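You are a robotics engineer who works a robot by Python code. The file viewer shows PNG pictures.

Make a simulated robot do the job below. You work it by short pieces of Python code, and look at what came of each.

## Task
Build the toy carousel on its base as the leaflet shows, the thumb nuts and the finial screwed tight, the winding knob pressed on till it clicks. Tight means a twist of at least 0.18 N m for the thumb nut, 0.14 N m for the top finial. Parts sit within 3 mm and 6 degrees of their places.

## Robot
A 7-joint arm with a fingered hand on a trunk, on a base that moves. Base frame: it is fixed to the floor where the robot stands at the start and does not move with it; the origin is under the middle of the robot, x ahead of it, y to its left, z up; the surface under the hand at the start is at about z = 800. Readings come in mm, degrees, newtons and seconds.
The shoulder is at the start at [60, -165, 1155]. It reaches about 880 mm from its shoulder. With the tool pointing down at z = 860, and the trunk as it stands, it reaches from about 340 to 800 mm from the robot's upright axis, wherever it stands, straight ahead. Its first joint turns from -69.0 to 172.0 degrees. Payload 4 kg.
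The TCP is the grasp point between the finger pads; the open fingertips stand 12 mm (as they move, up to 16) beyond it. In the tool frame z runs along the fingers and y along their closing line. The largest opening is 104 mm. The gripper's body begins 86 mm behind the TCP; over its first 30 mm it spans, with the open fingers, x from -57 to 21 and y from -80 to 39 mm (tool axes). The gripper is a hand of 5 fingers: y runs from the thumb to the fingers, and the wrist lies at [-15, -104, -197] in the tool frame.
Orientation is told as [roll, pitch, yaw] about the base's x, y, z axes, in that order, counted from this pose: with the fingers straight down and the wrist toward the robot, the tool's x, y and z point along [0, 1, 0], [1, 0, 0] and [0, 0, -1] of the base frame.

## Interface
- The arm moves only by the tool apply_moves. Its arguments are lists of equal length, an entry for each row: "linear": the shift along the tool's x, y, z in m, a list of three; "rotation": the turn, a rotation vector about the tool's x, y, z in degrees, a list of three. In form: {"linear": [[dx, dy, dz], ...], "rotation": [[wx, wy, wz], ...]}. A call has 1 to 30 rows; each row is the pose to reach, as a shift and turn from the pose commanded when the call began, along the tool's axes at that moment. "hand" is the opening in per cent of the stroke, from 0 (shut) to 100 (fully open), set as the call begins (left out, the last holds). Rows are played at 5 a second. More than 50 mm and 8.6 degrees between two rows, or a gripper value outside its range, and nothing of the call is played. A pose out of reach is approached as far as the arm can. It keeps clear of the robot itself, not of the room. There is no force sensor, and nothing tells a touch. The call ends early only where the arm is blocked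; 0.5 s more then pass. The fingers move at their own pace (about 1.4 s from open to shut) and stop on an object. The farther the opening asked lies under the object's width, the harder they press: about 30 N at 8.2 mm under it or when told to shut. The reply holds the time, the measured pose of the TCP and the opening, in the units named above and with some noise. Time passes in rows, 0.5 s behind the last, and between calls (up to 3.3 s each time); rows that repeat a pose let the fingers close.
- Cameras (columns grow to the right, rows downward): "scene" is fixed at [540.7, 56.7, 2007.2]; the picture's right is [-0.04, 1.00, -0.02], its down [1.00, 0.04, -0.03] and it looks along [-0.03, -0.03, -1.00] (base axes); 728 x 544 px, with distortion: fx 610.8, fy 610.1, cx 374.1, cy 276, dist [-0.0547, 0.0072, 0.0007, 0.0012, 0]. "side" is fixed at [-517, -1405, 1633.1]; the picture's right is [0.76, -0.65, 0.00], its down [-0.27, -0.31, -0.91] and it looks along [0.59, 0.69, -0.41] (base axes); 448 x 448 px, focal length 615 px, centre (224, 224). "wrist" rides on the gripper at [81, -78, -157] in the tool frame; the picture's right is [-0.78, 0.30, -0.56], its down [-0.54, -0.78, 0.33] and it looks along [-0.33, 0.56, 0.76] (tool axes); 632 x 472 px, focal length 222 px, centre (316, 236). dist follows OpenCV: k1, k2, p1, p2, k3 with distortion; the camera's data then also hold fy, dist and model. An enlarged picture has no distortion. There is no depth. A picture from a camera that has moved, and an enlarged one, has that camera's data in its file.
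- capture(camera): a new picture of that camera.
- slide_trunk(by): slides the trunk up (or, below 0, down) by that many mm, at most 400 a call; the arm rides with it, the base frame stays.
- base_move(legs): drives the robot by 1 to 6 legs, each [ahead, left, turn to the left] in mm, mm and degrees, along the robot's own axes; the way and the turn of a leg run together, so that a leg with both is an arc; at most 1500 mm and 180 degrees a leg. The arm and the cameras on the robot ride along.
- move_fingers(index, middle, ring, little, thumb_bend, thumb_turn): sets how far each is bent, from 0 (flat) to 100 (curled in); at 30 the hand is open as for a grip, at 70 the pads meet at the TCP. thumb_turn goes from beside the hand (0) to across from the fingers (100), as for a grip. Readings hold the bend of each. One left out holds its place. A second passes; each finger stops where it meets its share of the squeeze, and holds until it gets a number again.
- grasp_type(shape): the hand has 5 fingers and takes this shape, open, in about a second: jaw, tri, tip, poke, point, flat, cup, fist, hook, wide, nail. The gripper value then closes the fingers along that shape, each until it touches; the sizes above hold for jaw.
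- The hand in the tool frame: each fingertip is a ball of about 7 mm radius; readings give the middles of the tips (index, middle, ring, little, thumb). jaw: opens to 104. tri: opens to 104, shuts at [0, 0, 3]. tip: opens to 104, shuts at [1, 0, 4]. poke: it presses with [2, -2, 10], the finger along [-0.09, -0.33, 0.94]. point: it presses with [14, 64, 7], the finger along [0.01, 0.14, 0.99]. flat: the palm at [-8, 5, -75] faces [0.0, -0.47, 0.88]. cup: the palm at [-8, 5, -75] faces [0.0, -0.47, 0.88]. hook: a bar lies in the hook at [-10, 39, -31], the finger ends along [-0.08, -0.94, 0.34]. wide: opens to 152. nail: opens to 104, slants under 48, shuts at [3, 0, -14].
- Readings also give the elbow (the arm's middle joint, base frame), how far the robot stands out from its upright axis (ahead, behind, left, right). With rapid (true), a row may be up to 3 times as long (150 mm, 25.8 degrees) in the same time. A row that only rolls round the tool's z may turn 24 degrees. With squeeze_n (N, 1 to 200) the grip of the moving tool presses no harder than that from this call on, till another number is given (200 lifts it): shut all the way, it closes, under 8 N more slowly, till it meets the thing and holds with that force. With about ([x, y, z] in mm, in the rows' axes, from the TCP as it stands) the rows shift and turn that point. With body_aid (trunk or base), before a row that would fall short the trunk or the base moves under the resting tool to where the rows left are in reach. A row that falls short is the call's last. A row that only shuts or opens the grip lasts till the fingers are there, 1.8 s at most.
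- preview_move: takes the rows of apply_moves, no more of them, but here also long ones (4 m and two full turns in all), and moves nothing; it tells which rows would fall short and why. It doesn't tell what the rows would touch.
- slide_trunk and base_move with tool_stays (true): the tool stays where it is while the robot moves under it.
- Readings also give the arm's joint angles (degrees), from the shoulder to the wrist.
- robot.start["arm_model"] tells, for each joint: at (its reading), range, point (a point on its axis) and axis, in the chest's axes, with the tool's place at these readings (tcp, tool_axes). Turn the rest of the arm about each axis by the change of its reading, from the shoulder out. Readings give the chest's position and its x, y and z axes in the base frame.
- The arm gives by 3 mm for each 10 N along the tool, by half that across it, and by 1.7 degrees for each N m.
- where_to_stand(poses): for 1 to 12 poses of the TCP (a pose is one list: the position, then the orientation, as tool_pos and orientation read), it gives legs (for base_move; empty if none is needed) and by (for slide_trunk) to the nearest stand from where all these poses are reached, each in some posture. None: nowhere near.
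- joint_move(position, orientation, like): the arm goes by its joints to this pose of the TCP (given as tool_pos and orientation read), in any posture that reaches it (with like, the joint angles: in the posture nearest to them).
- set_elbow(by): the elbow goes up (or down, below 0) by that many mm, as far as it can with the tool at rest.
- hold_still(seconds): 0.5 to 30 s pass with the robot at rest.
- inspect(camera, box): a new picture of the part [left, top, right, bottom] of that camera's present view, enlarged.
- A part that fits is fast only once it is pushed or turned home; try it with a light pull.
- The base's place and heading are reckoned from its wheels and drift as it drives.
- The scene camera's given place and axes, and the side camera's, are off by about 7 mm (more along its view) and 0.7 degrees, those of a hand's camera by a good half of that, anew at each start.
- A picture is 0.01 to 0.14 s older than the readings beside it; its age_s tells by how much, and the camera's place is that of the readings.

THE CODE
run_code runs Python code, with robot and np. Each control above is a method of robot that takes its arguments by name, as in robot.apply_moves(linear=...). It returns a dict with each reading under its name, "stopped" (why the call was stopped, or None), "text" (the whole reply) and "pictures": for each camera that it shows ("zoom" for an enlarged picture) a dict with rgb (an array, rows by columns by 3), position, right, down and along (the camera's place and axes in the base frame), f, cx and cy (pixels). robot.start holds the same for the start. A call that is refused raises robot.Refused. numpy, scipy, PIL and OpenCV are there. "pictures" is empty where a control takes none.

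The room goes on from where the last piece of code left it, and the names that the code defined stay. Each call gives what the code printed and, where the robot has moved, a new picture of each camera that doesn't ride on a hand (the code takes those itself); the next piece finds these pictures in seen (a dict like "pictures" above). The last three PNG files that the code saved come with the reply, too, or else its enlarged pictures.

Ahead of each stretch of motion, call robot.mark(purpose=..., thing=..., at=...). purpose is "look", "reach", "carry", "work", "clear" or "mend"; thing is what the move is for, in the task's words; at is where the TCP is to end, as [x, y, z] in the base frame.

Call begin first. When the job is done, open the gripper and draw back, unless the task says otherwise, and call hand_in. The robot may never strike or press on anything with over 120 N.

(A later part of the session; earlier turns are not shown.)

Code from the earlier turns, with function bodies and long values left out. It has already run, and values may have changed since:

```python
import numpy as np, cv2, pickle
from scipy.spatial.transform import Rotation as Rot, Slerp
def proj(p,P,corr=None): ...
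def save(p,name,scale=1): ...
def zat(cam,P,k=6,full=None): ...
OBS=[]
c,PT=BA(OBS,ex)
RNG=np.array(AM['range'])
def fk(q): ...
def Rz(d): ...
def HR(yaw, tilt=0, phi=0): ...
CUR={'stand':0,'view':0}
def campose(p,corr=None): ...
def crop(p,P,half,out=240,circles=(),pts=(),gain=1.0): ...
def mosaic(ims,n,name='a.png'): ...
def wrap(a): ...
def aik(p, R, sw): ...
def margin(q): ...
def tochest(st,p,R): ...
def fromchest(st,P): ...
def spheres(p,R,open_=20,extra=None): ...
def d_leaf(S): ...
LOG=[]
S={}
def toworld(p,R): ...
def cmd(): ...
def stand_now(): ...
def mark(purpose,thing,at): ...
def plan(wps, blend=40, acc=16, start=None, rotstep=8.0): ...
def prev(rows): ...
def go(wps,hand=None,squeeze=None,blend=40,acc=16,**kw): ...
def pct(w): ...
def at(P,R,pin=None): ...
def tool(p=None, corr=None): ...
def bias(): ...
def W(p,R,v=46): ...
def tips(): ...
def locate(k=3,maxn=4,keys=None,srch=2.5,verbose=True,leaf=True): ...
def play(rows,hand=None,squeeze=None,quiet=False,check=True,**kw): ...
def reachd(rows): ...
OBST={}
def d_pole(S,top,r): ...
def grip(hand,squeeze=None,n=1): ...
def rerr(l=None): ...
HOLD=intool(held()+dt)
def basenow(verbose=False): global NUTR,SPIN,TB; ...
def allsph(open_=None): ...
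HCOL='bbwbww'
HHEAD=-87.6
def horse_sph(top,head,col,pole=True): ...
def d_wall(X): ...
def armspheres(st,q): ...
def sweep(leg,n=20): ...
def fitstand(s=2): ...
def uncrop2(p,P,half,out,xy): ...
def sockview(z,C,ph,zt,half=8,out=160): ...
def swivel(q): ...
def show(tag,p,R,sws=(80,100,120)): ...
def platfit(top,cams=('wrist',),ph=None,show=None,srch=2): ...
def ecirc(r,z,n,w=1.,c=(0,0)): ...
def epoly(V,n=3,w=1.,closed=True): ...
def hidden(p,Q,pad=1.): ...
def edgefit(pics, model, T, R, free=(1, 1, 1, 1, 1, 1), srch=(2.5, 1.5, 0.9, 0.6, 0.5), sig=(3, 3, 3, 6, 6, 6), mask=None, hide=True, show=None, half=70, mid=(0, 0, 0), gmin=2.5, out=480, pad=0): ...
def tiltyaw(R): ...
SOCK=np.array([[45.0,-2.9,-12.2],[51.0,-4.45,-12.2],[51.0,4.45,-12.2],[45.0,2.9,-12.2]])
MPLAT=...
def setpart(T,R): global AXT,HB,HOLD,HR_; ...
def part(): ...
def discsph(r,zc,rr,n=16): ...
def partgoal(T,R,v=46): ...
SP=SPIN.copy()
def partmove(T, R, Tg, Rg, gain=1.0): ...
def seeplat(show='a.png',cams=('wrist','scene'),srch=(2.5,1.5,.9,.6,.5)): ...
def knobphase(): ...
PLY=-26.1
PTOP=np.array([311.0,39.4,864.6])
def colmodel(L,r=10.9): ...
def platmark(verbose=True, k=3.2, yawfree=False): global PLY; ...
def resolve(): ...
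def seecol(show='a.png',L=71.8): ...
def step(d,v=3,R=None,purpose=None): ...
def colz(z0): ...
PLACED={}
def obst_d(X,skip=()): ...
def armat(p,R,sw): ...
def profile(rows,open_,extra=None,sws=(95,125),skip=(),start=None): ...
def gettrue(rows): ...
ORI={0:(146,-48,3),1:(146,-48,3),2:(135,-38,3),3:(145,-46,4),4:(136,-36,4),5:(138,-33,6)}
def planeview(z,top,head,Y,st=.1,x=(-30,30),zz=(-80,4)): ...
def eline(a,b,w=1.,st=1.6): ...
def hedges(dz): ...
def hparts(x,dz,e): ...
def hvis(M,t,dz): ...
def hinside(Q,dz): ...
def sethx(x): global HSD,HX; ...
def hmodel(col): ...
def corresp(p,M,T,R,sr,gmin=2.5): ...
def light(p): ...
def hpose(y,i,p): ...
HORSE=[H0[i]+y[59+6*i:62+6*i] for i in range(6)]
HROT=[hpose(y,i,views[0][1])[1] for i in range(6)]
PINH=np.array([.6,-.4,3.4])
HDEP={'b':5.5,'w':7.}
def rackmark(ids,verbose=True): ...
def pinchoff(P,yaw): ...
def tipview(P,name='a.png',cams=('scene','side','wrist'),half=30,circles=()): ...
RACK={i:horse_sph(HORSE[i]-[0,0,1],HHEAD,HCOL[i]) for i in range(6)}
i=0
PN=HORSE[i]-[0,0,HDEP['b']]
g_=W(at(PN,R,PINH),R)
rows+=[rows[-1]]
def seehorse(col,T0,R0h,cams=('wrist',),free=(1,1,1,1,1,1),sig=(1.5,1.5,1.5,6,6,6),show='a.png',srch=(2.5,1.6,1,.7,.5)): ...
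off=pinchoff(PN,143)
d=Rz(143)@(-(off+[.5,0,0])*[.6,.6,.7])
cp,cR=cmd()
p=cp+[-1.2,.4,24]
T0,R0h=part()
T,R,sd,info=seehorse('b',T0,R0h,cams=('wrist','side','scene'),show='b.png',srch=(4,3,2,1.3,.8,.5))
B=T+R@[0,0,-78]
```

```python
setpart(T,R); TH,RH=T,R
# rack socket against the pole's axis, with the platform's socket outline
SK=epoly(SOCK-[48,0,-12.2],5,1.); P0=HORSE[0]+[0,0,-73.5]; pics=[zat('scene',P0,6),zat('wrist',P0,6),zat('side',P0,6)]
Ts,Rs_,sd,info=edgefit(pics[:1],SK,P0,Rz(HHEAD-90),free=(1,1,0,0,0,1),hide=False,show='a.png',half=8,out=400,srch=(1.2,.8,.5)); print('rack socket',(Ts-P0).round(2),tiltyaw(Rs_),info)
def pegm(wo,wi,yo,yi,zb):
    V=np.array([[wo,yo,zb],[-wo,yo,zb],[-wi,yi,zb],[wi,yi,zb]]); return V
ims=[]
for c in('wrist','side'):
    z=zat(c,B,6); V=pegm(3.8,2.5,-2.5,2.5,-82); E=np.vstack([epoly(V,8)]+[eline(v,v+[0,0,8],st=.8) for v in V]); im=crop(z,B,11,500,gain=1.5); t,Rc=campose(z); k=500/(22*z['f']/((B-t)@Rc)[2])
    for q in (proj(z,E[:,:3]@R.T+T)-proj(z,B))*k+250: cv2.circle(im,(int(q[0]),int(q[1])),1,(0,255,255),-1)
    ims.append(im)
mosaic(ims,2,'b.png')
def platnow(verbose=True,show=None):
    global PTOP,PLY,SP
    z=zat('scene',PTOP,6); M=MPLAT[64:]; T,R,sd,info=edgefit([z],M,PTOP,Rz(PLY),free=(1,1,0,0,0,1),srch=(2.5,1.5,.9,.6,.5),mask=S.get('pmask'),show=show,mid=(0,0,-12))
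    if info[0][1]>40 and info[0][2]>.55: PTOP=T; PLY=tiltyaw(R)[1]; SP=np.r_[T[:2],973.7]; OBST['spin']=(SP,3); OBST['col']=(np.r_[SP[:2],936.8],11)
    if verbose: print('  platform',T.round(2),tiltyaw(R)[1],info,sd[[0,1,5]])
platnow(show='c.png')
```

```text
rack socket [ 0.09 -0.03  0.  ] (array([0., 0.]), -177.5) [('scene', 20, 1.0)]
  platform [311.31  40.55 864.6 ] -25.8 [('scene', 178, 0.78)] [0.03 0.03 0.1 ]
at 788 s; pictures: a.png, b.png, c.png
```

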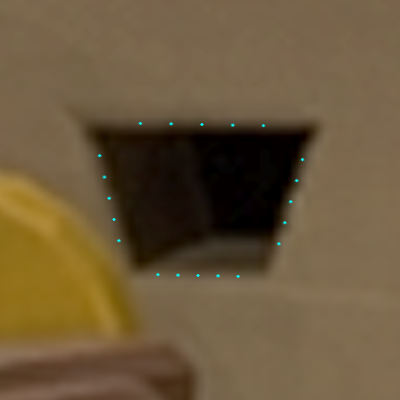

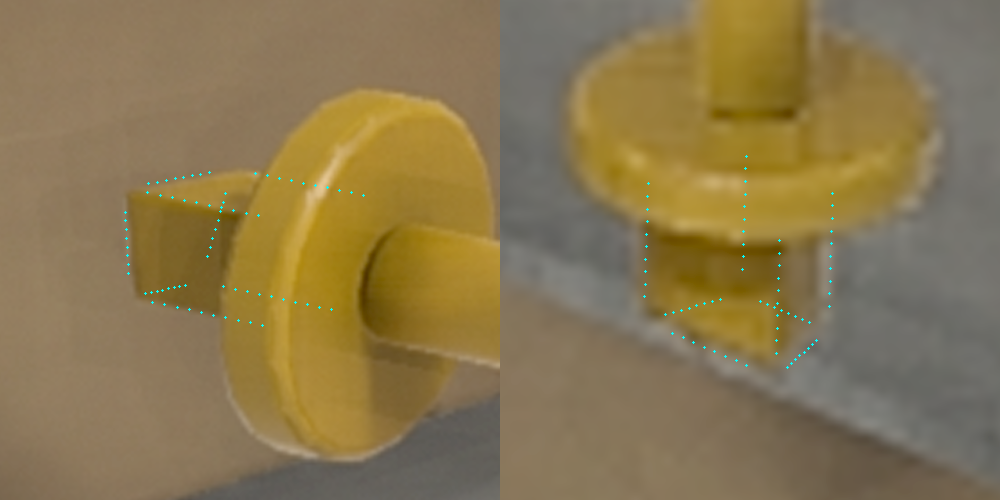

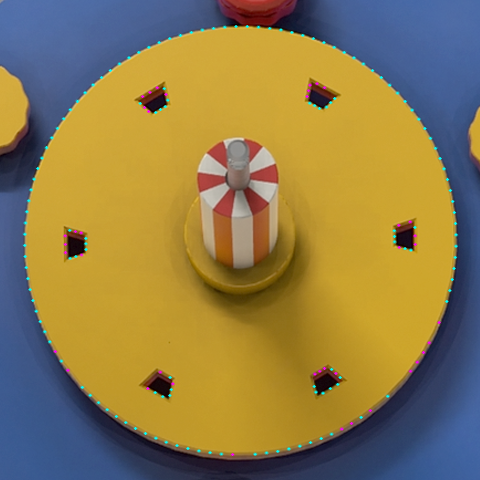

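```python
PLZ=852.6
def sockpose(th): 
    k=round((th-PLY)/60); a=PLY+60*k; return np.r_[PTOP[:2]+48*np.array([np.cos(np.radians(a)),np.sin(np.radians(a))]),PLZ],a
def heldhorse(col):
    L=horse_sph(np.zeros(3),0,col); L=np.vstack([L[::2],[0,0,-72,8],[0,0,-79,4.5]]); return np.c_[L[:,:3]@HR_.T+HOLD,L[:,3]]
EX=heldhorse('b'); RACK.pop(0,None); OBST.pop('rack',None)
SK0,a=sockpose(154); S['bias']=(np.array([-.3,.3,1.2]),bias()[1]); g_=partgoal(SK0+[0,0,82+5],Rz(a+90))
cp,cR=cmd(); sl=Slerp([0,1],Rot.from_matrix([cR,g_[1]])); M=lambda s:sl(s).as_matrix()
rows=plan([(cp+[-22,-8,26],cR,24),([640,-392,945],M(.05),44),([445,-415,955],M(.3),46),([290,-120,965],M(.8),46),(g_[0]+[-30,-30,22],g_[1],36),(g_[0]+[0,0,10],g_[1],20),(g_[0],g_[1],8)],blend=[14,40,110,80,22,6],acc=12); rows+=[rows[-1]]*2
print(len(rows),reachd(rows),profile(rows,4,EX)); print(prev(rows))
```

```text
26 (280, 597) h123/26,23 h135/41,37 leaf53/68,64 leaf42/99,99 leaf47/99,99 leaf56/99,99 leaf64/99,99 table69/99,99 stand53/99,99 stand52/99,99 stand54/99,99 stand55/99,99 stand57/99,99 stand75/99,99 table80/99,99 deck64/99,99 studR42/99,99 studR33/99,99 plat28/99,99 knob23/99,99 knob18/99,99 plat14/99,99 plat9/99,99 plat2/99,99 plat2/99,99 plat2/99,99
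every row is in reach
at 788 s; pictures: scene, side
```

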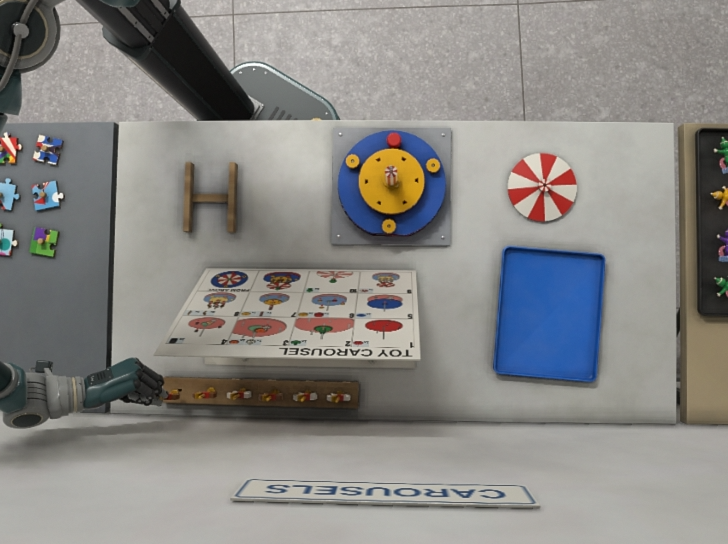

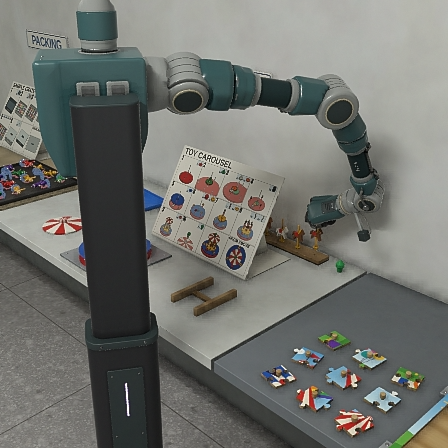

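```python
open('lib35.py','w').write('''
def platmark(verbose=True,k=3.2):
    v=CUR['view']; z=zat('wrist',PTOP-[0,0,12],k); M=np.vstack([MPLAT[64:],ecirc(15.93,-.2,40,.6)]); T,R,sd,info=edgefit([z],M,PTOP,Rz(PLY),free=(1,1,1,0,0,0),sig=(1,1,1,1,1,1),srch=(2.5,1.5,.9,.6,.5),mask=pmask); S['zp']=z
    if verbose: print('  platform in the hand camera',(T-PTOP).round(2),info,sd[:3])
    if info[0][1]<40 or info[0][2]<.55: return False
    OBS[:]=[o for o in OBS if not(o[0].startswith('pl_') and o[1].get('view')==v)]
    for j,d in enumerate(([0,0,0],[55,0,-12],[-28,48,-12],[-28,-48,-12])):
        n='pl_%d_%d'%(v,j); PT[n]=PTOP+d; OBS.append((n,light(z),proj(z,T+d),.7))
    resolve(); return True
def blocked(p,Q,X,pad=.5):
    t,R=campose(p); d=Q-t; L=np.linalg.norm(d,axis=1); d=d/L[:,None]; a=np.clip(d@(X[:,:3]-t).T,0,L[:,None]); return (np.linalg.norm((X[:,:3]-t)[None]-a[...,None]*d[:,None],axis=2)-X[:,3]).min(1)<pad
def colsph(): return np.array([[*SP[:2],z,11.2] for z in np.arange(876,930,5)]+[[*SP[:2],z,3.2] for z in np.arange(936,972,3)])
def pmask(p,Q):
    X=[colsph()]+[np.vstack([Y,[*Y[-1,:2],PLZ+1,8.3]]) for Y in PLACED.values()]
    if S.get('inhand'): E=heldhorse(S['inhand']); tp,tR=tool(); X.append(np.c_[E[:,:3]@tR.T+tp,E[:,3]+1.5])
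    return ~blocked(p,Q,np.vstack(X))
def hmask(p,Q): return ~blocked(p,Q,np.vstack([colsph()]+list(PLACED.values())),0)
S['pmask']=pmask
def seeplace(th,col,srch=(2.5,1.6,1,.7,.5),show='a.png',cams=('wrist','scene')):
    locate(leaf=False,verbose=False); platnow(False); platmark(False); T0,R0h=part(); pics=[zat(c,T0+R0h@[0,0,-42],3.6 if c=='wrist' else 6) for c in cams]
    T1,R1,sd,info1=edgefit(pics[:1],hmodel(col),T0,R0h,sig=(.7,.7,.7,6,6,6),srch=srch,pad=-1,mask=hmask)
    T,R,sd,info=edgefit(pics,hmodel(col),T1,R1,sig=(1,1,1,6,6,6),show='',mid=(0,0,-42),half=50,out=460,srch=(1.3,.9,.6,.5),pad=-1,mask=hmask); vis=S['vis']
    K,a=sockpose(th); B=T+R@[0,0,-82]; e=B-K; tl,yw=tiltyaw(R); dy=float(wrap(yw-a-90)); setpart(T,R)
    print('peg-socket',e.round(2),'(wrist only',(T1+R1@[0,0,-82]-K).round(1),') top',(T-K-[0,0,73.5]).round(1),'tilt',tl,'yaw off %.1f'%dy,'slid',(T-T0).round(1),info,'plat %.1f'%PLY,PTOP[:2].round(1),'err',rerr()[0],np.array(S['r']['fingertips'])[[0,4]].tolist())
    if show: mosaic(vis+[crop(zat('wrist',K,6),K+[0,0,4],14,460,gain=1.4,pts=[K])],len(vis)+1,show)
    return T,R,e,a,dy
''')
exec(open('lib35.py').read())
S['inhand']='b'; mark('carry','horse',g_[0]); play(rows); print(S['r']['elbow']); T,R,e,a,dy=seeplace(154,'b',srch=(4,3,2,1.3,.8,.5)); save(S['w'],'b.png',1.5)
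```

```text
t 794.3 p [265.3  61.7 936.3] err [ 1.2 -0.2 -0.2] [-0.1  0.2  0.1] w 0.0 q [40, 24, -93, 107, -20, -74, 30] 
[448.3, -261.5, 1136.2]
peg-socket [ 4.19 -1.18  4.12] (wrist only [ 4.3 -1.4  4.2] ) top [ 0.9  0.2 12.5] tilt [-2.3  1. ] yaw off -6.5 slid [ 0.3  0.5 -0.2] [('wrist', 211, 0.68), ('scene', 175, 0.66)] plat -25.9 [311.4  40.6] err [0.5 0.1 0.4] [[1.4, 5.0, 4.6], [-0.3, -9.2, 2.7]]
at 794 s; pictures: scene, side, a.png, b.png
```

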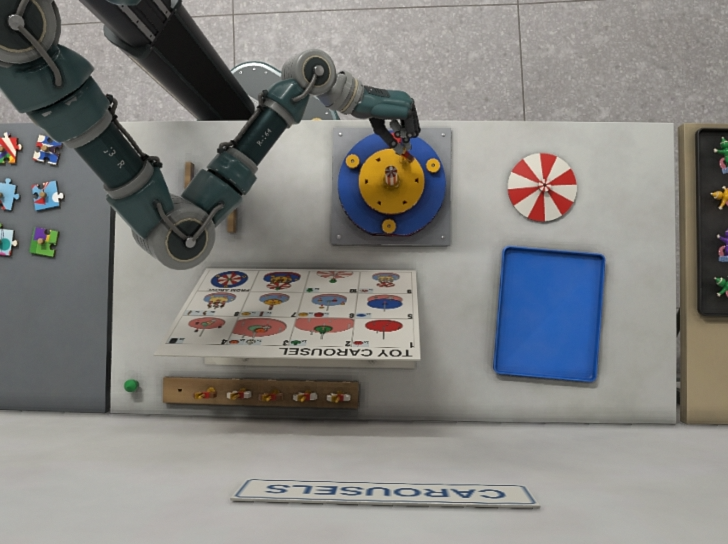

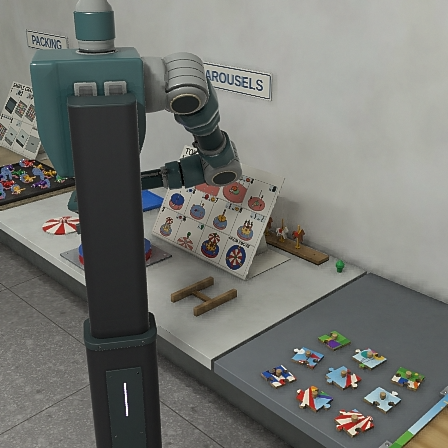

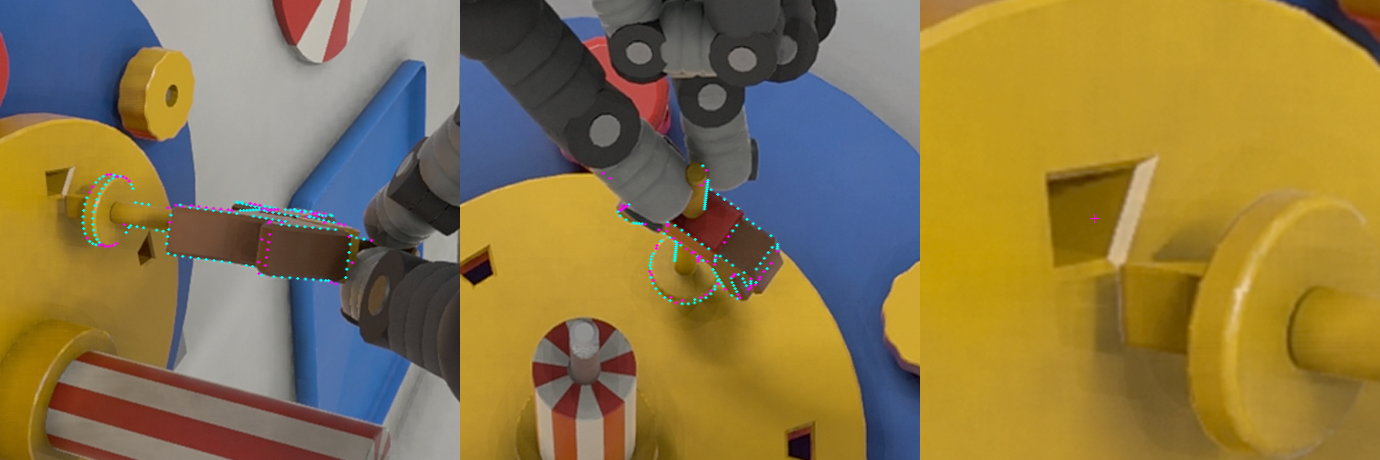

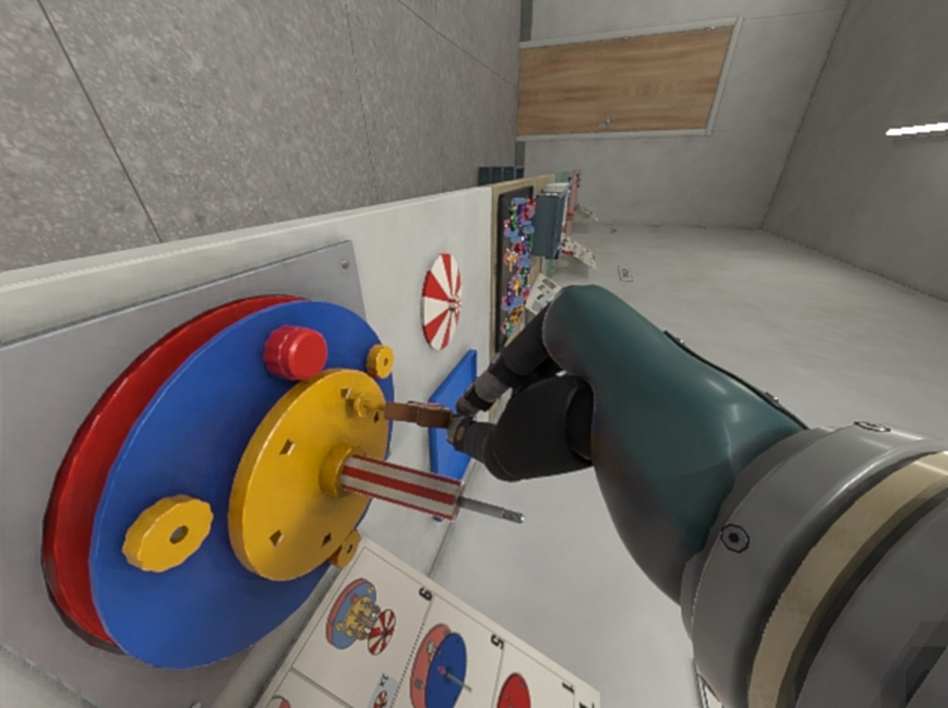

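```python
def align(T,R,th,h,gain=.75,rg=1.,v=3):
    K,a=sockpose(th); Rg=Rot.from_rotvec(Rot.from_matrix(Rz(a+90)@R.T).as_rotvec()*rg).as_matrix()@R
    p,Rc_=partmove(T,R,K+[0,0,h]+Rg@[0,0,82],Rg,gain=gain); mark('carry','horse',p); rows=plan([(p,Rc_,v)],acc=3,rotstep=4); play(rows,quiet=True)
align(T,R,154,2.5); T,R,e,a,dy=seeplace(154,'b')
```

```text
peg-socket [0.66 0.36 2.35] (wrist only [0.6 0.6 2.1] ) top [-0.5  0.  10.8] tilt [-0.8 -0.2] yaw off -0.3 slid [-0.3 -0.1  0. ] [('wrist', 208, 0.72), ('scene', 168, 0.64)] plat -25.8 [311.4  40.6] err [0.  0.2 0.2] [[1.4, 5.0, 4.6], [-0.3, -9.2, 2.7]]
at 796 s; pictures: scene, side, a.png
```

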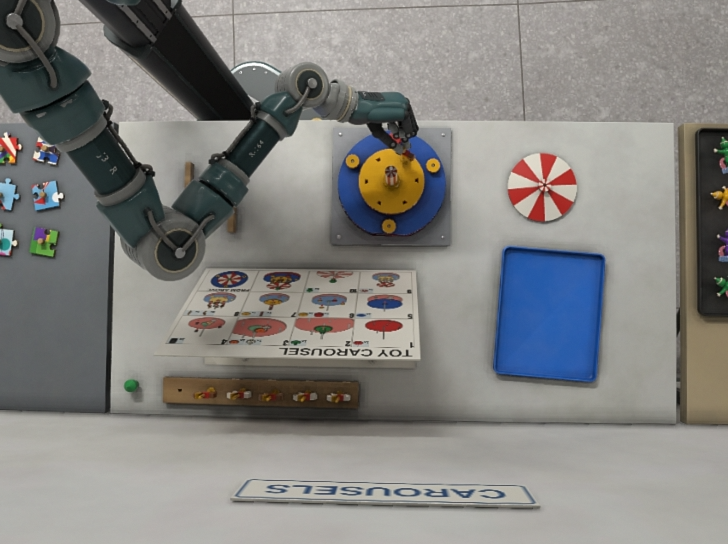

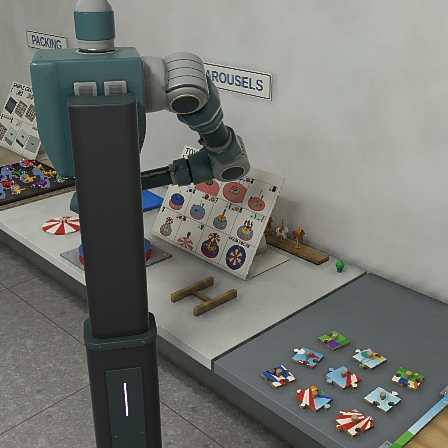

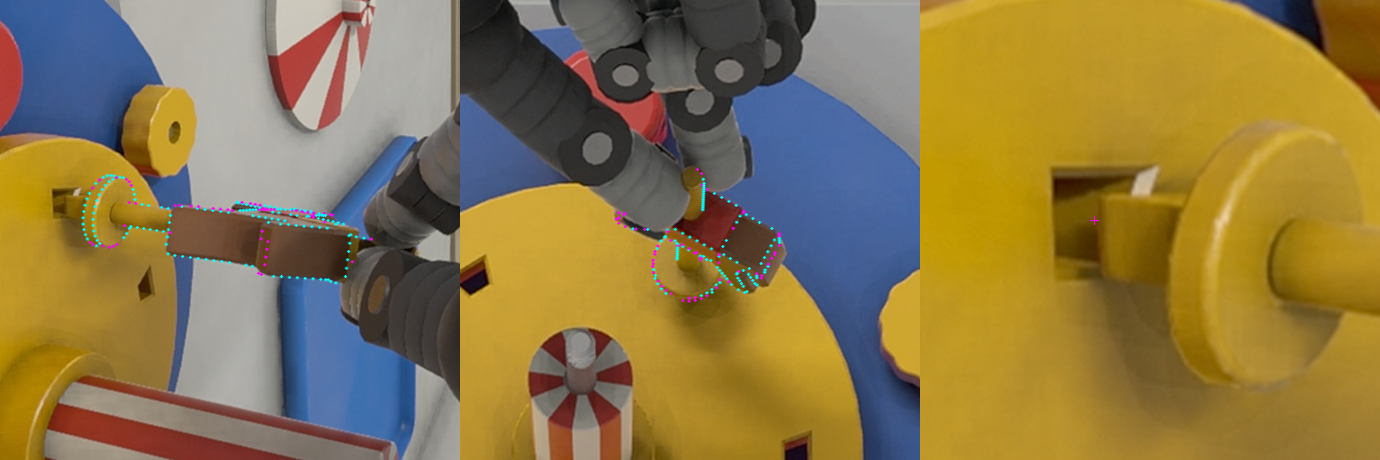

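```python
THING='horse'; step(np.r_[-e[:2]*.6,-5.5],2,purpose='carry'); T,R,e,a,dy=seeplace(154,'b')
if e[2]<-1.8:
    top=T-sockpose(154)[0]; step(np.r_[-top[:2]*.5,-(e[2]+8.5)-1.],2.5,purpose='carry'); T,R,e,a,dy=seeplace(154,'b')
```

```text
peg-socket [-0.25  0.13 -2.32] (wrist only [-0.1  0.1 -2.3] ) top [-1.9  0.1  6.2] tilt [-1.1 -0. ] yaw off -0.5 slid [0.1 0.1 0.1] [('wrist', 209, 0.78), ('scene', 179, 0.65)] plat -25.9 [311.4  40.6] err [-1.   0.4  0.9] [[1.4, 5.0, 4.6], [-0.3, -9.2, 2.7]]
peg-socket [  1.66   0.77 -10.57] (wrist only [  2.2   1.4 -11.2] ) top [ 2.   0.4 -2.1] tilt [ 0.3 -0.3] yaw off -2.9 slid [ 0.4 -1.2  0.7] [('wrist', 207, 0.73), ('scene', 125, 0.49)] plat -26.0 [311.3  40.6] err [ 1.5  2.  -0.9] [[1.4, 5.0, 4.6], [-0.3, -9.2, 2.7]]
at 798 s; pictures: scene, side, a.png
```

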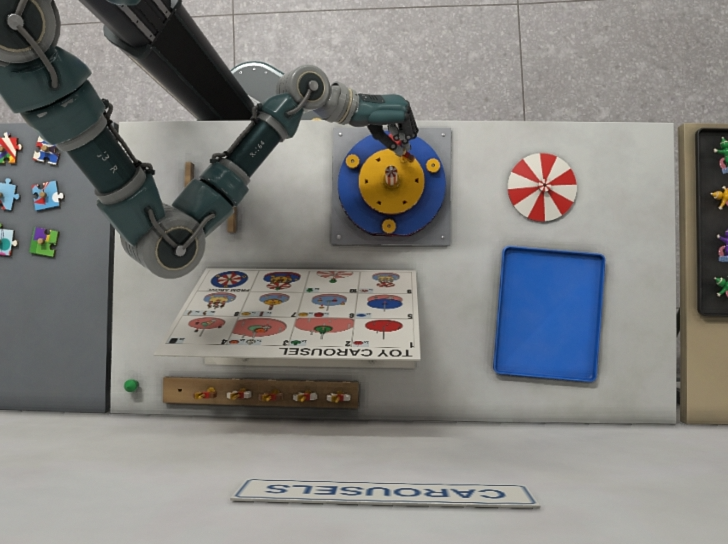

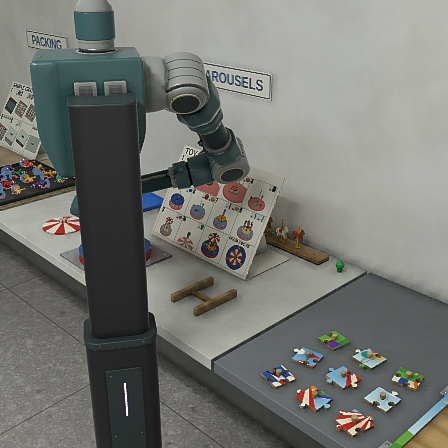

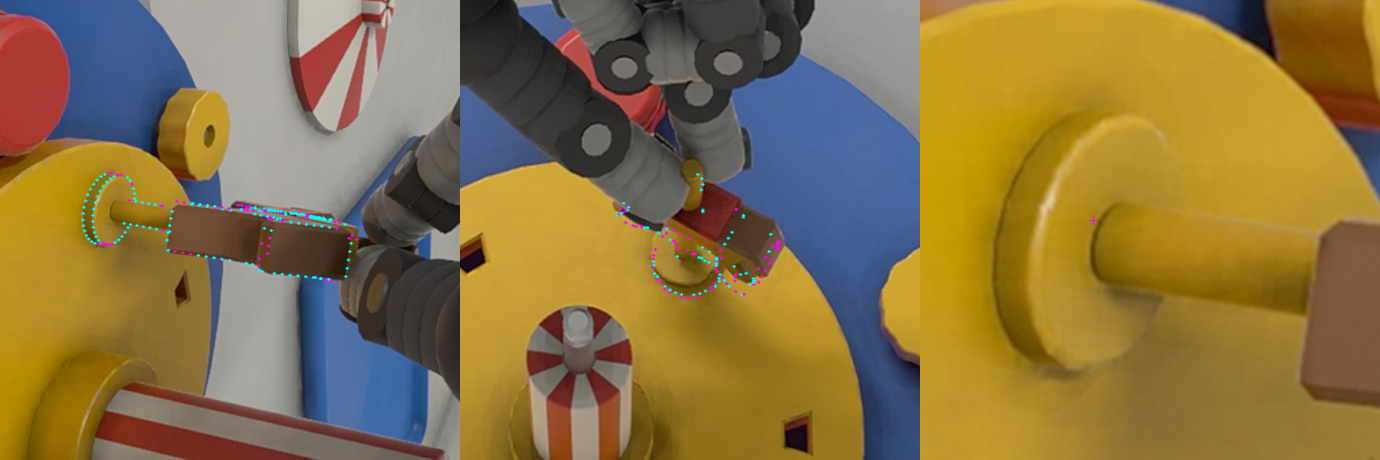

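```python
src=open('lib30.py').read()
src=src.replace("*n).sum(1)*w for p,M,u,n,w,_ in D]+[z/sig])","*n).sum(1)*w for p,M,u,n,w,_ in D]+[z/sig])").replace("        f=least_squares(res,x[fr],loss='cauchy',f_scale=max(1.,sr)); x[fr]=f.x\n","""        def rob(y):
            r=res(y); c=max(1.,sr); r[:-6]=np.sign(r[:-6])*c*np.sqrt(np.log1p((r[:-6]/c)**2))*EW; return r
        f=least_squares(rob,x[fr]); x[fr]=f.x
""")
open('lib30.py','w').write(src+'\nEW=.45\n'); exec(open('lib30.py').read())
mark('clear','horse',cmd()[0]); grip(pct(20)); S['inhand']=None; locate(leaf=False,verbose=False); platnow(); platmark()
def seated(th,col,show='a.png',cams=('wrist','scene')):
    K,a=sockpose(th); T,R,sd,info=edgefit([zat(c,K+[0,0,35],3.6 if c=='wrist' else 6) for c in cams],hmodel(col),K+[0,0,73.5],Rz(a+90),sig=(1.5,1.5,1.5,3,3,4),show=show,mid=(0,0,-40),half=50,out=460,srch=(2.2,1.5,1,.7,.5),pad=-1,mask=hmask)
    print('horse at %.0f: top'%a,(T-K-[0,0,73.5]).round(1),'collar',(T+R@[0,0,-73.5]-K).round(1),'tilt',tiltyaw(R)[0],'yaw %.1f'%wrap(tiltyaw(R)[1]-a-90),info); return T,R
T,R=seated(154,'b')
```

```text
t 800.0 p [264.8  61.9 923.8] err [0.8 0.9 1.4] [-0.1 -0.  -0.1] w 18.2 q [41, 28, -95, 107, -21, -64, 31] 
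  platform [311.45  40.6  864.6 ] -25.9 [('scene', 163, 0.76)] [0.07 0.07 0.16]
  platform in the hand camera [-0.59 -0.55 -1.7 ] [('wrist', 168, 0.78)] [0.16 0.16 0.15]
horse at 154: top [ 0.1 -0.1  0.2] collar [ 0.2 -0.   0.2] tilt [-0.1 -0. ] yaw -0.6 [('wrist', 232, 0.75), ('scene', 192, 0.68)]
at 800 s; pictures: scene, side, a.png
```

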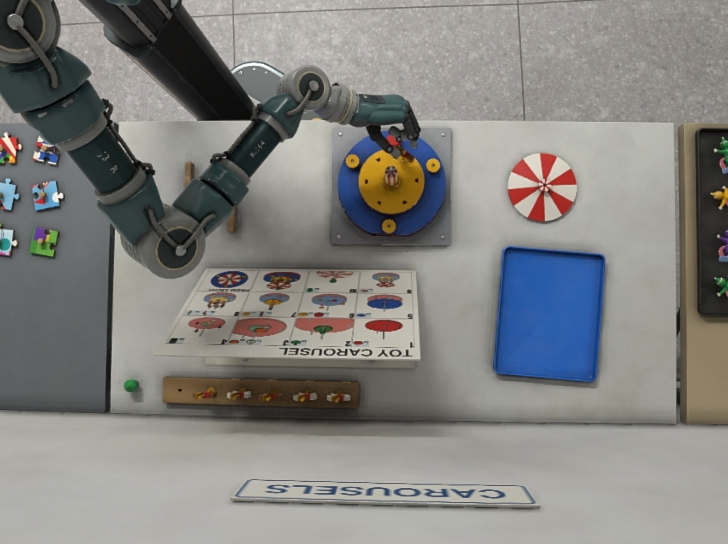

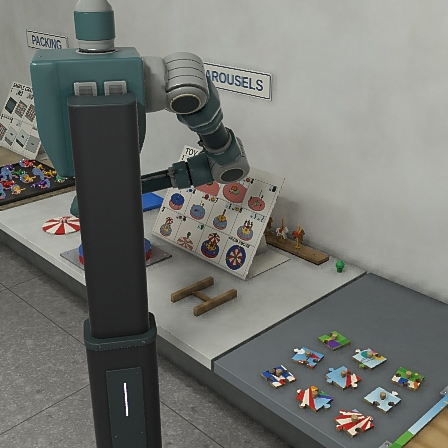

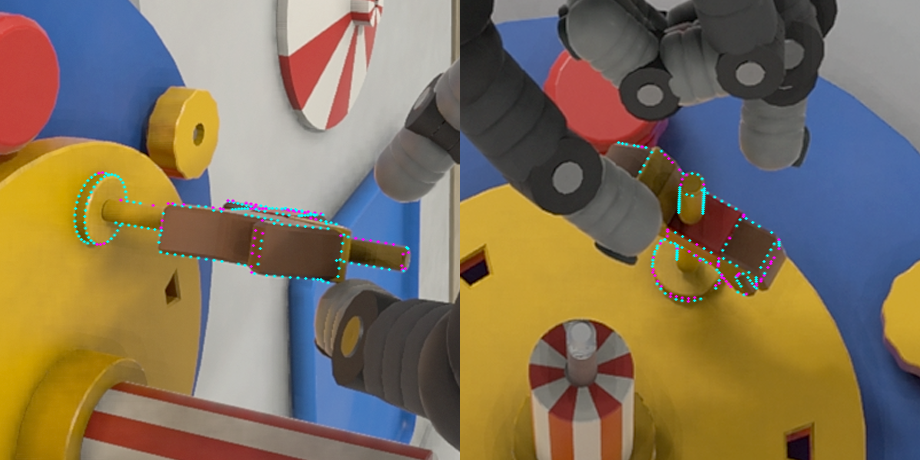

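```python
PLACED[0]=horse_sph(T,244,'b'); CAR={0:(3,'b')}
def emul(q0,rows,start,st=None,w=np.ones(7),null=0.,sub=6,qref=None):
    st=st or stand_now(); q=np.array(q0,float); Q=[]; a=start; t0,R0q,_,_=fk(q); pc,Rc_=tochest(st,*start); dp=t0-pc; dR=R0q@Rc_.T
    for b in rows:
        sl=Slerp([0,1],Rot.from_matrix([a[1],b[1]]))
        for s in np.arange(1,sub+1)/sub:
            p,R=tochest(st,a[0]+(b[0]-a[0])*s,sl(s).as_matrix()); p=p+dp; R=dR@R
            for it in range(3):
                t,Rq,pts,axs=fk(q); e=np.r_[p-t,200*Rot.from_matrix(R@Rq.T).as_rotvec()]; J=np.vstack([np.cross(axs,t-pts).T,200*axs.T]); Jw=J/w; Ji=Jw.T@np.linalg.inv(Jw@Jw.T+25*np.eye(6))/w[:,None]; dq=np.degrees(Ji@e)
                if it==0 and null: dq+=(np.eye(7)-Ji@J)@(null/sub*((RNG.mean(1) if qref is None else qref)-q))
                q=np.clip(q+dq,RNG[:,0],RNG[:,1])
        Q.append(q.copy()); a=b
    return np.array(Q)
L=[l for l in LOG if l['stand']==2]; J_=lambda l:np.array(l['r']['joint angles'],float)
k=[j for j,l in enumerate(L) if abs(l['r']['t']-788.1)<.06][0]; l0=L[k]; print(J_(l0),J_(L[k+1]))
TESTS=[(J_(l0),rows,toworld(*l0['cmd']),J_(L[k+1]))]
k=[j for j,l in enumerate(L) if abs(l['r']['t']-777.8)<.06][0]; cp,cR=toworld(*L[k]['cmd']); x0=Rz(60)@[0,1,0]; R=HR(144,-48,3); sl=Slerp([0,1],Rot.from_matrix([cR,R])); M=lambda s:sl(s).as_matrix()
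TESTS.append((J_(L[k]),plan([(cp+[0,0,14]-x0*34,cR,22),(cp+[0,0,30]-x0*75+[0,-30,0],M(.08),46),([440,-415,935],M(.7),46),([695,-378,928],R,46)],blend=[16,40,120],acc=14,start=(cp,cR)),(cp,cR),J_(L[k+2])))
for j in range(1,len(L)):
    a,b=toworld(*L[j-1]['cmd']),toworld(*L[j]['cmd'])
    if 60<np.linalg.norm(a[0]-b[0])<300 and abs(L[j]['r']['t']-782.5)>.1: TESTS.append((J_(L[j-1]),plan([(b[0],b[1],30)],start=a),a,J_(L[j])))
for q0,rw,s0,q1 in TESTS: print('from',q0.round().astype(int).tolist(),'true',q1.round().astype(int).tolist(),'emu',emul(q0,rw,s0)[-1].round().astype(int).tolist())
```

```text
[  31.7   82.3 -105.2   57.1 -145.4  -63.9  152.1] [ 40.3  24.4 -93.3 107.1 -19.5 -73.8  29.5]
from [32, 82, -105, 57, -145, -64, 152] true [40, 24, -93, 107, -20, -74, 30] emu [43, 23, -96, 107, -18, -76, 32]
from [64, 36, -110, 109, 12, -61, 109] true [31, 91, -107, 73, -142, -58, 144] emu [46, 91, -122, 72, -143, -59, 144]
from [43, 112, -105, 109, 5, 33, 83] true [38, 79, -123, 64, 35, 54, 62] emu [40, 78, -126, 64, 37, 55, 61]
from [71, 43, -117, 115, 3, -47, 129] true [60, 38, -115, 102, -7, -43, 135] emu [59, 38, -115, 101, -8, -43, 136]
from [53, 34, -111, 101, -6, -62, 144] true [42, 64, -119, 125, -38, -53, 146] emu [46, 64, -124, 125, -39, -54, 148]
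from [46, 56, -121, 125, -22, -66, 127] true [77, 41, -104, 124, 30, -70, 103] emu [77, 40, -104, 123, 30, -70, 103]
from [76, 40, -106, 123, 26, -69, 104] true [65, 36, -110, 110, 14, -62, 109] emu [65, 36, -110, 111, 13, -62, 109]
from [31, 91, -107, 73, -142, -58, 144] true [29, 78, -106, 51, -143, -66, 151] emu [30, 77, -107, 51, -142, -66, 151]
at 800 s; pictures: none, as the robot has not moved
```

```python
open('lib36.py','w').write('''
def qnow(): return np.array(S['r']['joint angles'],float)
def assess(rows,open_,extra=None,q0=None,start=None,skip=(),ends=(1,1),sub=3,full=False):
    start=start or cmd(); q0=qnow() if q0 is None else q0; Q=emul(q0,rows,start,sub=sub); st=stand_now(); b=S['bias'][0]; hc=[]; ac=[]
    for (p,R),q in zip(rows,Q):
        d=obst_d(spheres(p+b,R,open_,extra),skip); k=min(d,key=d.get); hc.append((d[k],k)); X=armspheres(st,q); X[:,:3]+=b*.5; ac.append(min(d_leaf(X),d_wall(X),d_pole(X,SP,3)))
    m=np.array([margin(q).min() for q in Q]); dq=np.abs(np.diff(np.vstack([q0,Q]),axis=0)).max(1); t,R,_,_=fk(Q[-1]); miss=np.linalg.norm(fromchest(st,t)-rows[-1][0])
    o=dict(n=len(rows),hand=min(hc[ends[0]:len(hc)-ends[1]]),arm=min(ac),m=m.min(),dq=dq.max(),q=Q[-1],miss=miss,elb=fromchest(st,fk(Q[-1])[2][3]))
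    if full: print(' '.join('%s:%d/%d'%(k,d,min(a,99)) for (d,k),a in zip(hc,ac))); print('n',o['n'],'arm %.0f margin %.0f dq %.0f'%(o['arm'],o['m'],o['dq']),'q',o['q'].round().astype(int).tolist(),'elbow',o['elb'].round(),'miss %.0f'%miss)
    return o
def search(build,sg,cost,n=40,seed=0,x0=None):
    rng=np.random.default_rng(seed); sg=np.array(sg,float); x=np.zeros(len(sg)) if x0 is None else np.array(x0,float); best=(cost(build(x),x),x)
    for i in range(n):
        y=best[1]+rng.normal(size=len(sg))*sg*(1 if i<n*.6 else .4); c=cost(build(y),y)
        if c<best[0]: best=(c,y)
    print('search cost %.1f'%best[0],best[1].round(1)); return build(best[1])
def RV(v): return Rot.from_rotvec(np.radians(v)).as_matrix()
''')
exec(open('lib36.py').read())
def torack(i,x,lift):
    cp,cR=cmd(); R=HR(*ORI[i]); PN=HORSE[i]-[0,0,HDEP[HCOL[i]]]; g_=W(at(PN,R,PINH),R); sl=Slerp([0,1],Rot.from_matrix([cR,R])); M=lambda s:sl(s).as_matrix(); G=g_[0]
    w=[(cp+[0,0,24],cR,16)]+lift(cp,M)+[(np.array([440+x[0],-415,955+x[1]]),RV(x[2:5])@M(.7),46),(np.array([G[0]-28+x[5],-385,G[2]+52+x[6]]),RV(x[2:5]*.2)@R,46)]
    w+=[(G+[-3+x[7],-12,36+x[6]*.5],R,36),(G+[0,0,12],R,18),(G,R,8)]
    rows=plan(w,blend=[12]+[50]*(len(w)-6)+[110,50,16,6],acc=14); return rows+[rows[-1]]
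ORI[2]=(136,-40,0); S['bias']=(np.array([-1.3,-.5,1.3]),np.eye(3)); lift=lambda cp,M:[(np.array([250,-90,965.]),M(.25),46)]
def cost(rows,x):
    o=assess(rows,20,ends=(2,4)); q=o['q']; return o['n']+.02*np.abs(x[2:5]).sum()+2*max(0,14-o['hand'][0])+2*max(0,20-o['arm'])+max(0,18-o['m'])+.5*max(0,o['dq']-22)+30*(q[5]<0)+o['miss']*.3
o=assess(torack(2,np.zeros(8),lift),20,full=True)
```

```text
p0:6/99 p0:16/99 p0:28/99 p0:59/99 col:96/99 studR:116/99 studR:133/99 stand:134/99 stand:128/99 stand:126/99 stand:125/99 stand:124/99 stand:122/99 leaf:113/99 leaf:90/99 leaf:66/99 leaf:46/99 leaf:40/99 leaf:52/81 leaf:47/53 leaf:42/42 h1:29/35 h1:31/28 h2:19/24 h2:9/21 h2:6/20 h2:6/20 h2:6/20
n 28 arm 21 margin 0 dq 12 q [44, 75, -102, 61, -158, -42, 172] elbow [ 563. -483. 1302.] miss 4
at 800 s; pictures: none, as the robot has not moved
```

```python
rows=torack(2,np.zeros(8),lift); Q=emul(qnow(),rows,cmd(),sub=3); print(Q[4:20,4:].round().astype(int).tolist())
for v in ([0,0,25],[0,0,-25],[20,0,0],[-20,0,0],[0,20,0],[0,-20,0]):
    x=np.zeros(8); x[2:5]=v; o=assess(torack(2,x,lift),20,ends=(2,4)); print(v,o['n'],o['q'].round().astype(int).tolist(),round(o['m']),round(o['dq']),round(o['arm']),o['hand'])
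```

```text
[[-30, -74, 29], [-36, -73, 31], [-42, -69, 34], [-50, -64, 39], [-59, -59, 46], [-69, -54, 55], [-81, -52, 65], [-92, -51, 76], [-102, -50, 88], [-111, -50, 100], [-118, -50, 112], [-124, -49, 123], [-131, -49, 134], [-137, -50, 144], [-144, -52, 154], [-150, -51, 161]]
[0, 0, 25] 28 [44, 75, -102, 61, -158, -42, 172] 0 20 21 (np.float64(19.73119034800057), 'h2')
[0, 0, -25] 28 [43, 75, -101, 61, -158, -42, 172] 0 14 21 (np.float64(19.73119034800057), 'h2')
[20, 0, 0] 28 [45, 75, -103, 61, -157, -43, 172] 0 13 21 (np.float64(19.73119034800057), 'h2')
[-20, 0, 0] 28 [43, 75, -101, 61, -158, -42, 172] 0 31 21 (np.float64(19.73119034800057), 'h2')
[0, 20, 0] 28 [44, 75, -102, 61, -158, -42, 172] 0 18 21 (np.float64(19.73119034800057), 'h2')
[0, -20, 0] 28 [44, 75, -102, 61, -158, -42, 172] 0 16 21 (np.float64(19.73119034800057), 'h2')
at 800 s; pictures: none, as the robot has not moved
```

```python
def torack(i,x,first=(255,-100,975.)):
    cp,cR=cmd(); R=HR(*ORI[i]); PN=HORSE[i]-[0,0,HDEP[HCOL[i]]]; g_=W(at(PN,R,PINH),R); sl=Slerp([0,1],Rot.from_matrix([cR,R])); M=lambda s:sl(s).as_matrix(); G=g_[0]
    w=[(cp+[0,0,24],cR,16),(np.array(first)+[x[11],0,x[12]],RV(x[8:11])@M(.3),46),(np.array([440+x[0],-415,955+x[1]]),RV(x[2:5])@M(.7),46),(np.array([G[0]-28+x[5],-385,G[2]+52+x[6]]),R,46)]
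    w+=[(G+[-3+x[7],-12,36+x[6]*.5],R,36),(G+[0,0,12],R,18),(G,R,8)]
    rows=plan(w,blend=[12,70,110,50,16,6],acc=14); return rows+[rows[-1]]
out=[]
for v1 in([0,0,0],[0,0,30],[0,0,55],[-20,0,30],[0,-20,30],[0,20,30]):
    for v2 in([0,0,0],[0,0,40],[0,0,70],[0,40,0],[0,-40,0],[-30,0,40],[0,30,40]):
        x=np.zeros(13); x[8:11]=v1; x[2:5]=v2; o=assess(torack(2,x),20,ends=(2,4))
        if o['q'][5]>0: out.append((o['n'],v1,v2,o['q'].round().astype(int).tolist(),round(o['m']),round(o['dq']),round(o['arm']),round(o['hand'][0])))
for o in sorted(out): print(o)
for sw in(100,115,130): print(sw,[np.round(q).astype(int).tolist() for q in aik(*tochest(stand_now(),*cmd()),sw)][0])
```

```text
(28, [0, 0, 0], [-30, 0, 40], [13, 73, -57, 61, -3, 41, 6], 2, 31, 23, 20)
(29, [-20, 0, 30], [0, 0, 40], [69, 70, -142, 61, 45, 48, -19], 0, 23, 21, 20)
(29, [0, -20, 30], [-30, 0, 40], [-3, 67, -29, 61, -25, 43, 18], 0, 62, -45, 20)
(29, [0, 20, 30], [-30, 0, 40], [7, 26, 48, 61, -115, 85, 34], 0, 239, 31, 20)
(29, [0, 20, 30], [0, 0, 40], [-9, 51, 7, 61, -66, 56, 34], 0, 39, 31, 20)
(29, [0, 20, 30], [0, 30, 40], [0, 69, -35, 61, -19, 42, 14], 16, 31, 25, 21)
(29, [0, 20, 30], [0, 40, 0], [-9, 51, 7, 61, -66, 56, 34], 0, 43, 31, 20)
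(31, [0, 0, 30], [0, 0, 70], [-10, 55, 0, 61, -57, 52, 32], 0, 66, 31, 21)
(32, [0, 0, 55], [0, 0, 40], [44, 75, -103, 61, 23, 43, -8], 14, 16, 21, 20)
(32, [0, 0, 55], [0, 30, 40], [54, 74, -117, 61, 30, 44, -12], 17, 10, 21, 20)
(32, [0, 0, 55], [0, 40, 0], [16, 74, -63, 61, 1, 41, 4], 15, 29, 22, 20)
(32, [0, 20, 30], [0, 0, 70], [16, 74, -62, 61, 0, 41, 4], 16, 21, 22, 20)
(35, [0, 0, 55], [0, 0, 70], [69, 70, -142, 61, 45, 48, -19], 0, 10, 21, 20)
100 [67, 19, -127, 107, -13, -72, 59]
115 [76, 11, -138, 107, -8, -74, 72]
130 [83, 2, -149, 107, -3, -75, 85]
at 800 s; pictures: none, as the robot has not moved
```

```python
x=np.zeros(13); x[8:11]=[0,0,55]; x[2:5]=[0,26,36]; rows=torack(2,x); o=assess(rows,20,ends=(2,4),full=True)
k=[j for j,r_ in enumerate(rows) if r_[0][0]>690][0]; print(k,rows[k][0].round()); Q=emul(qnow(),rows,cmd()); print(Q[k].round())
cp,cR=cmd(); R=HR(*ORI[2]); sl=Slerp([0,1],Rot.from_matrix([cR,R])); M=lambda s:sl(s).as_matrix(); G=rows[-1][0]
r1=plan([(cp+[0,0,24],cR,16),(np.array([255,-100,975.]),RV(x[8:11])@M(.3),46),(np.array([440,-415,955.]),RV(x[2:5])@M(.7),46),(np.array([G[0]-30,-380,G[2]+52]),R,46)],blend=[12,70,110],acc=14)
o=assess(r1,20,ends=(2,0),full=True); print(prev(r1))
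if o['q'][5]>0 and o['m']>12 and o['hand'][0]>14:
    mark('reach','horse',G); play(r1); print(S['r']['elbow'],{k:round(v) for k,v in obst_d(allsph()).items() if v<80})
```

```text
p0:5/99 p0:16/99 p0:24/99 col:36/99 col:51/99 col:68/99 col:86/99 col:103/99 col:120/99 studR:131/99 studR:150/99 stand:142/99 stand:131/99 stand:128/99 stand:125/99 stand:122/99 stand:119/99 leaf:104/99 leaf:89/99 leaf:70/99 leaf:47/99 leaf:42/82 leaf:53/67 leaf:47/52 leaf:42/42 h1:29/35 h2:32/27 h2:19/23 h2:9/21 h2:6/20 h2:6/20 h2:6/20
n 32 arm 21 margin 16 dq 9 q [51, 74, -112, 61, 27, 43, -11] elbow [ 567. -474. 1308.] miss 4
23 [ 711. -358.  933.]
[  50.   92. -118.   74.   28.   50.  -18.]
p0:5/99 p0:16/99 p0:24/99 col:36/99 col:51/99 col:68/99 col:86/99 col:103/99 col:119/99 studR:130/99 studR:149/99 stand:143/99 stand:132/99 stand:128/99 stand:125/99 stand:122/99 stand:119/99 leaf:104/99 leaf:89/99 leaf:71/99 leaf:45/99 leaf:38/85 leaf:49/70 leaf:56/61 leaf:59/57
n 25 arm 57 margin 16 dq 9 q [48, 93, -118, 73, 29, 53, -20] elbow [ 541. -559. 1376.] miss 4
every row is in reach
t 806.0 p [ 706.8 -381.4  935.5] err [-0.4 -1.5 -0.2] [ 0.2  0.3 -0.1] w 18.2 q [42, 94, -112, 74, 29, 53, -20] 
[545.3, -551.2, 1378.0] {'leaf': 61, 'wall': 54}
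at 806 s; pictures: scene, side
```

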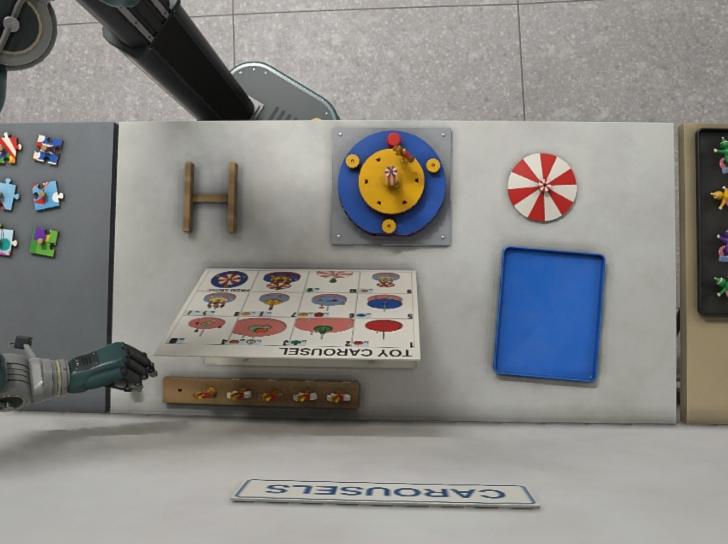

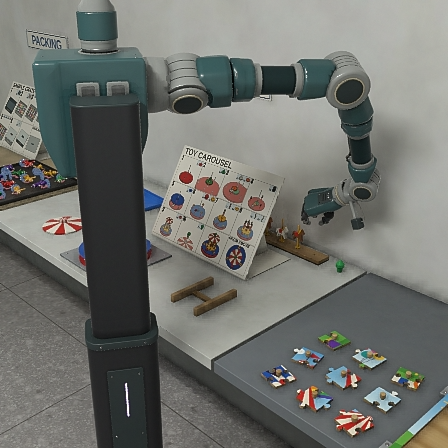

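```python
PINH=np.array([.8,-1.6,3.5]); ORI[2]=(133,-39,-1)
def toslot(i):
    R=HR(*ORI[i]); PN=HORSE[i]-[0,0,HDEP[HCOL[i]]]; G=W(at(PN,R,PINH),R)[0]
    rows=plan([(G+[-3,-12,34],R,36),(G+[0,0,12],R,18),(G,R,8)],blend=[16,6],acc=12); return rows+[rows[-1]],PN
i=2; S['bias']=(np.array([-1.0,0,1.4]),np.eye(3)); rows,PN=toslot(i); o=assess(rows,20,ends=(0,4),full=True)
mark('reach','horse',rows[-1][0]); play(rows); locate(leaf=False,verbose=False); rackmark([2,3]); print('pinch off (along closing, across, z)',pinchoff(PN,ORI[i][0]).round(1),{k:round(v) for k,v in obst_d(allsph()).items() if v<60}); tipview(PN)
```

```text
leaf:54/53 leaf:45/48 leaf:40/42 h1:27/35 h2:30/28 h2:18/24 h2:9/22 h2:5/22 h2:4/21 h2:4/21
n 10 arm 22 margin 36 dq 4 q [46, 76, -105, 64, 24, 40, -7] elbow [ 568. -489. 1308.] miss 6
t 808.7 p [ 737.7 -227.6  881.8] err [ 1.4  0.7 -2. ] [ 0.  -0.1 -0.1] w 18.2 q [50, 75, -111, 64, 28, 41, -9] 
  rack seen [(2, [1.2, 0.0, -1.2], (248, 0.76)), (3, [1.0, 0.0, -1.0], (149, 0.81))] err [-0.  -1.2  0.8]
pinch off (along closing, across, z) [-1.6  0.1 -0.6] {'wall': 21, 'strut': 26, 'h1': 20, 'h2': 6, 'h3': 27}
at 809 s; pictures: scene, side, a.png
```

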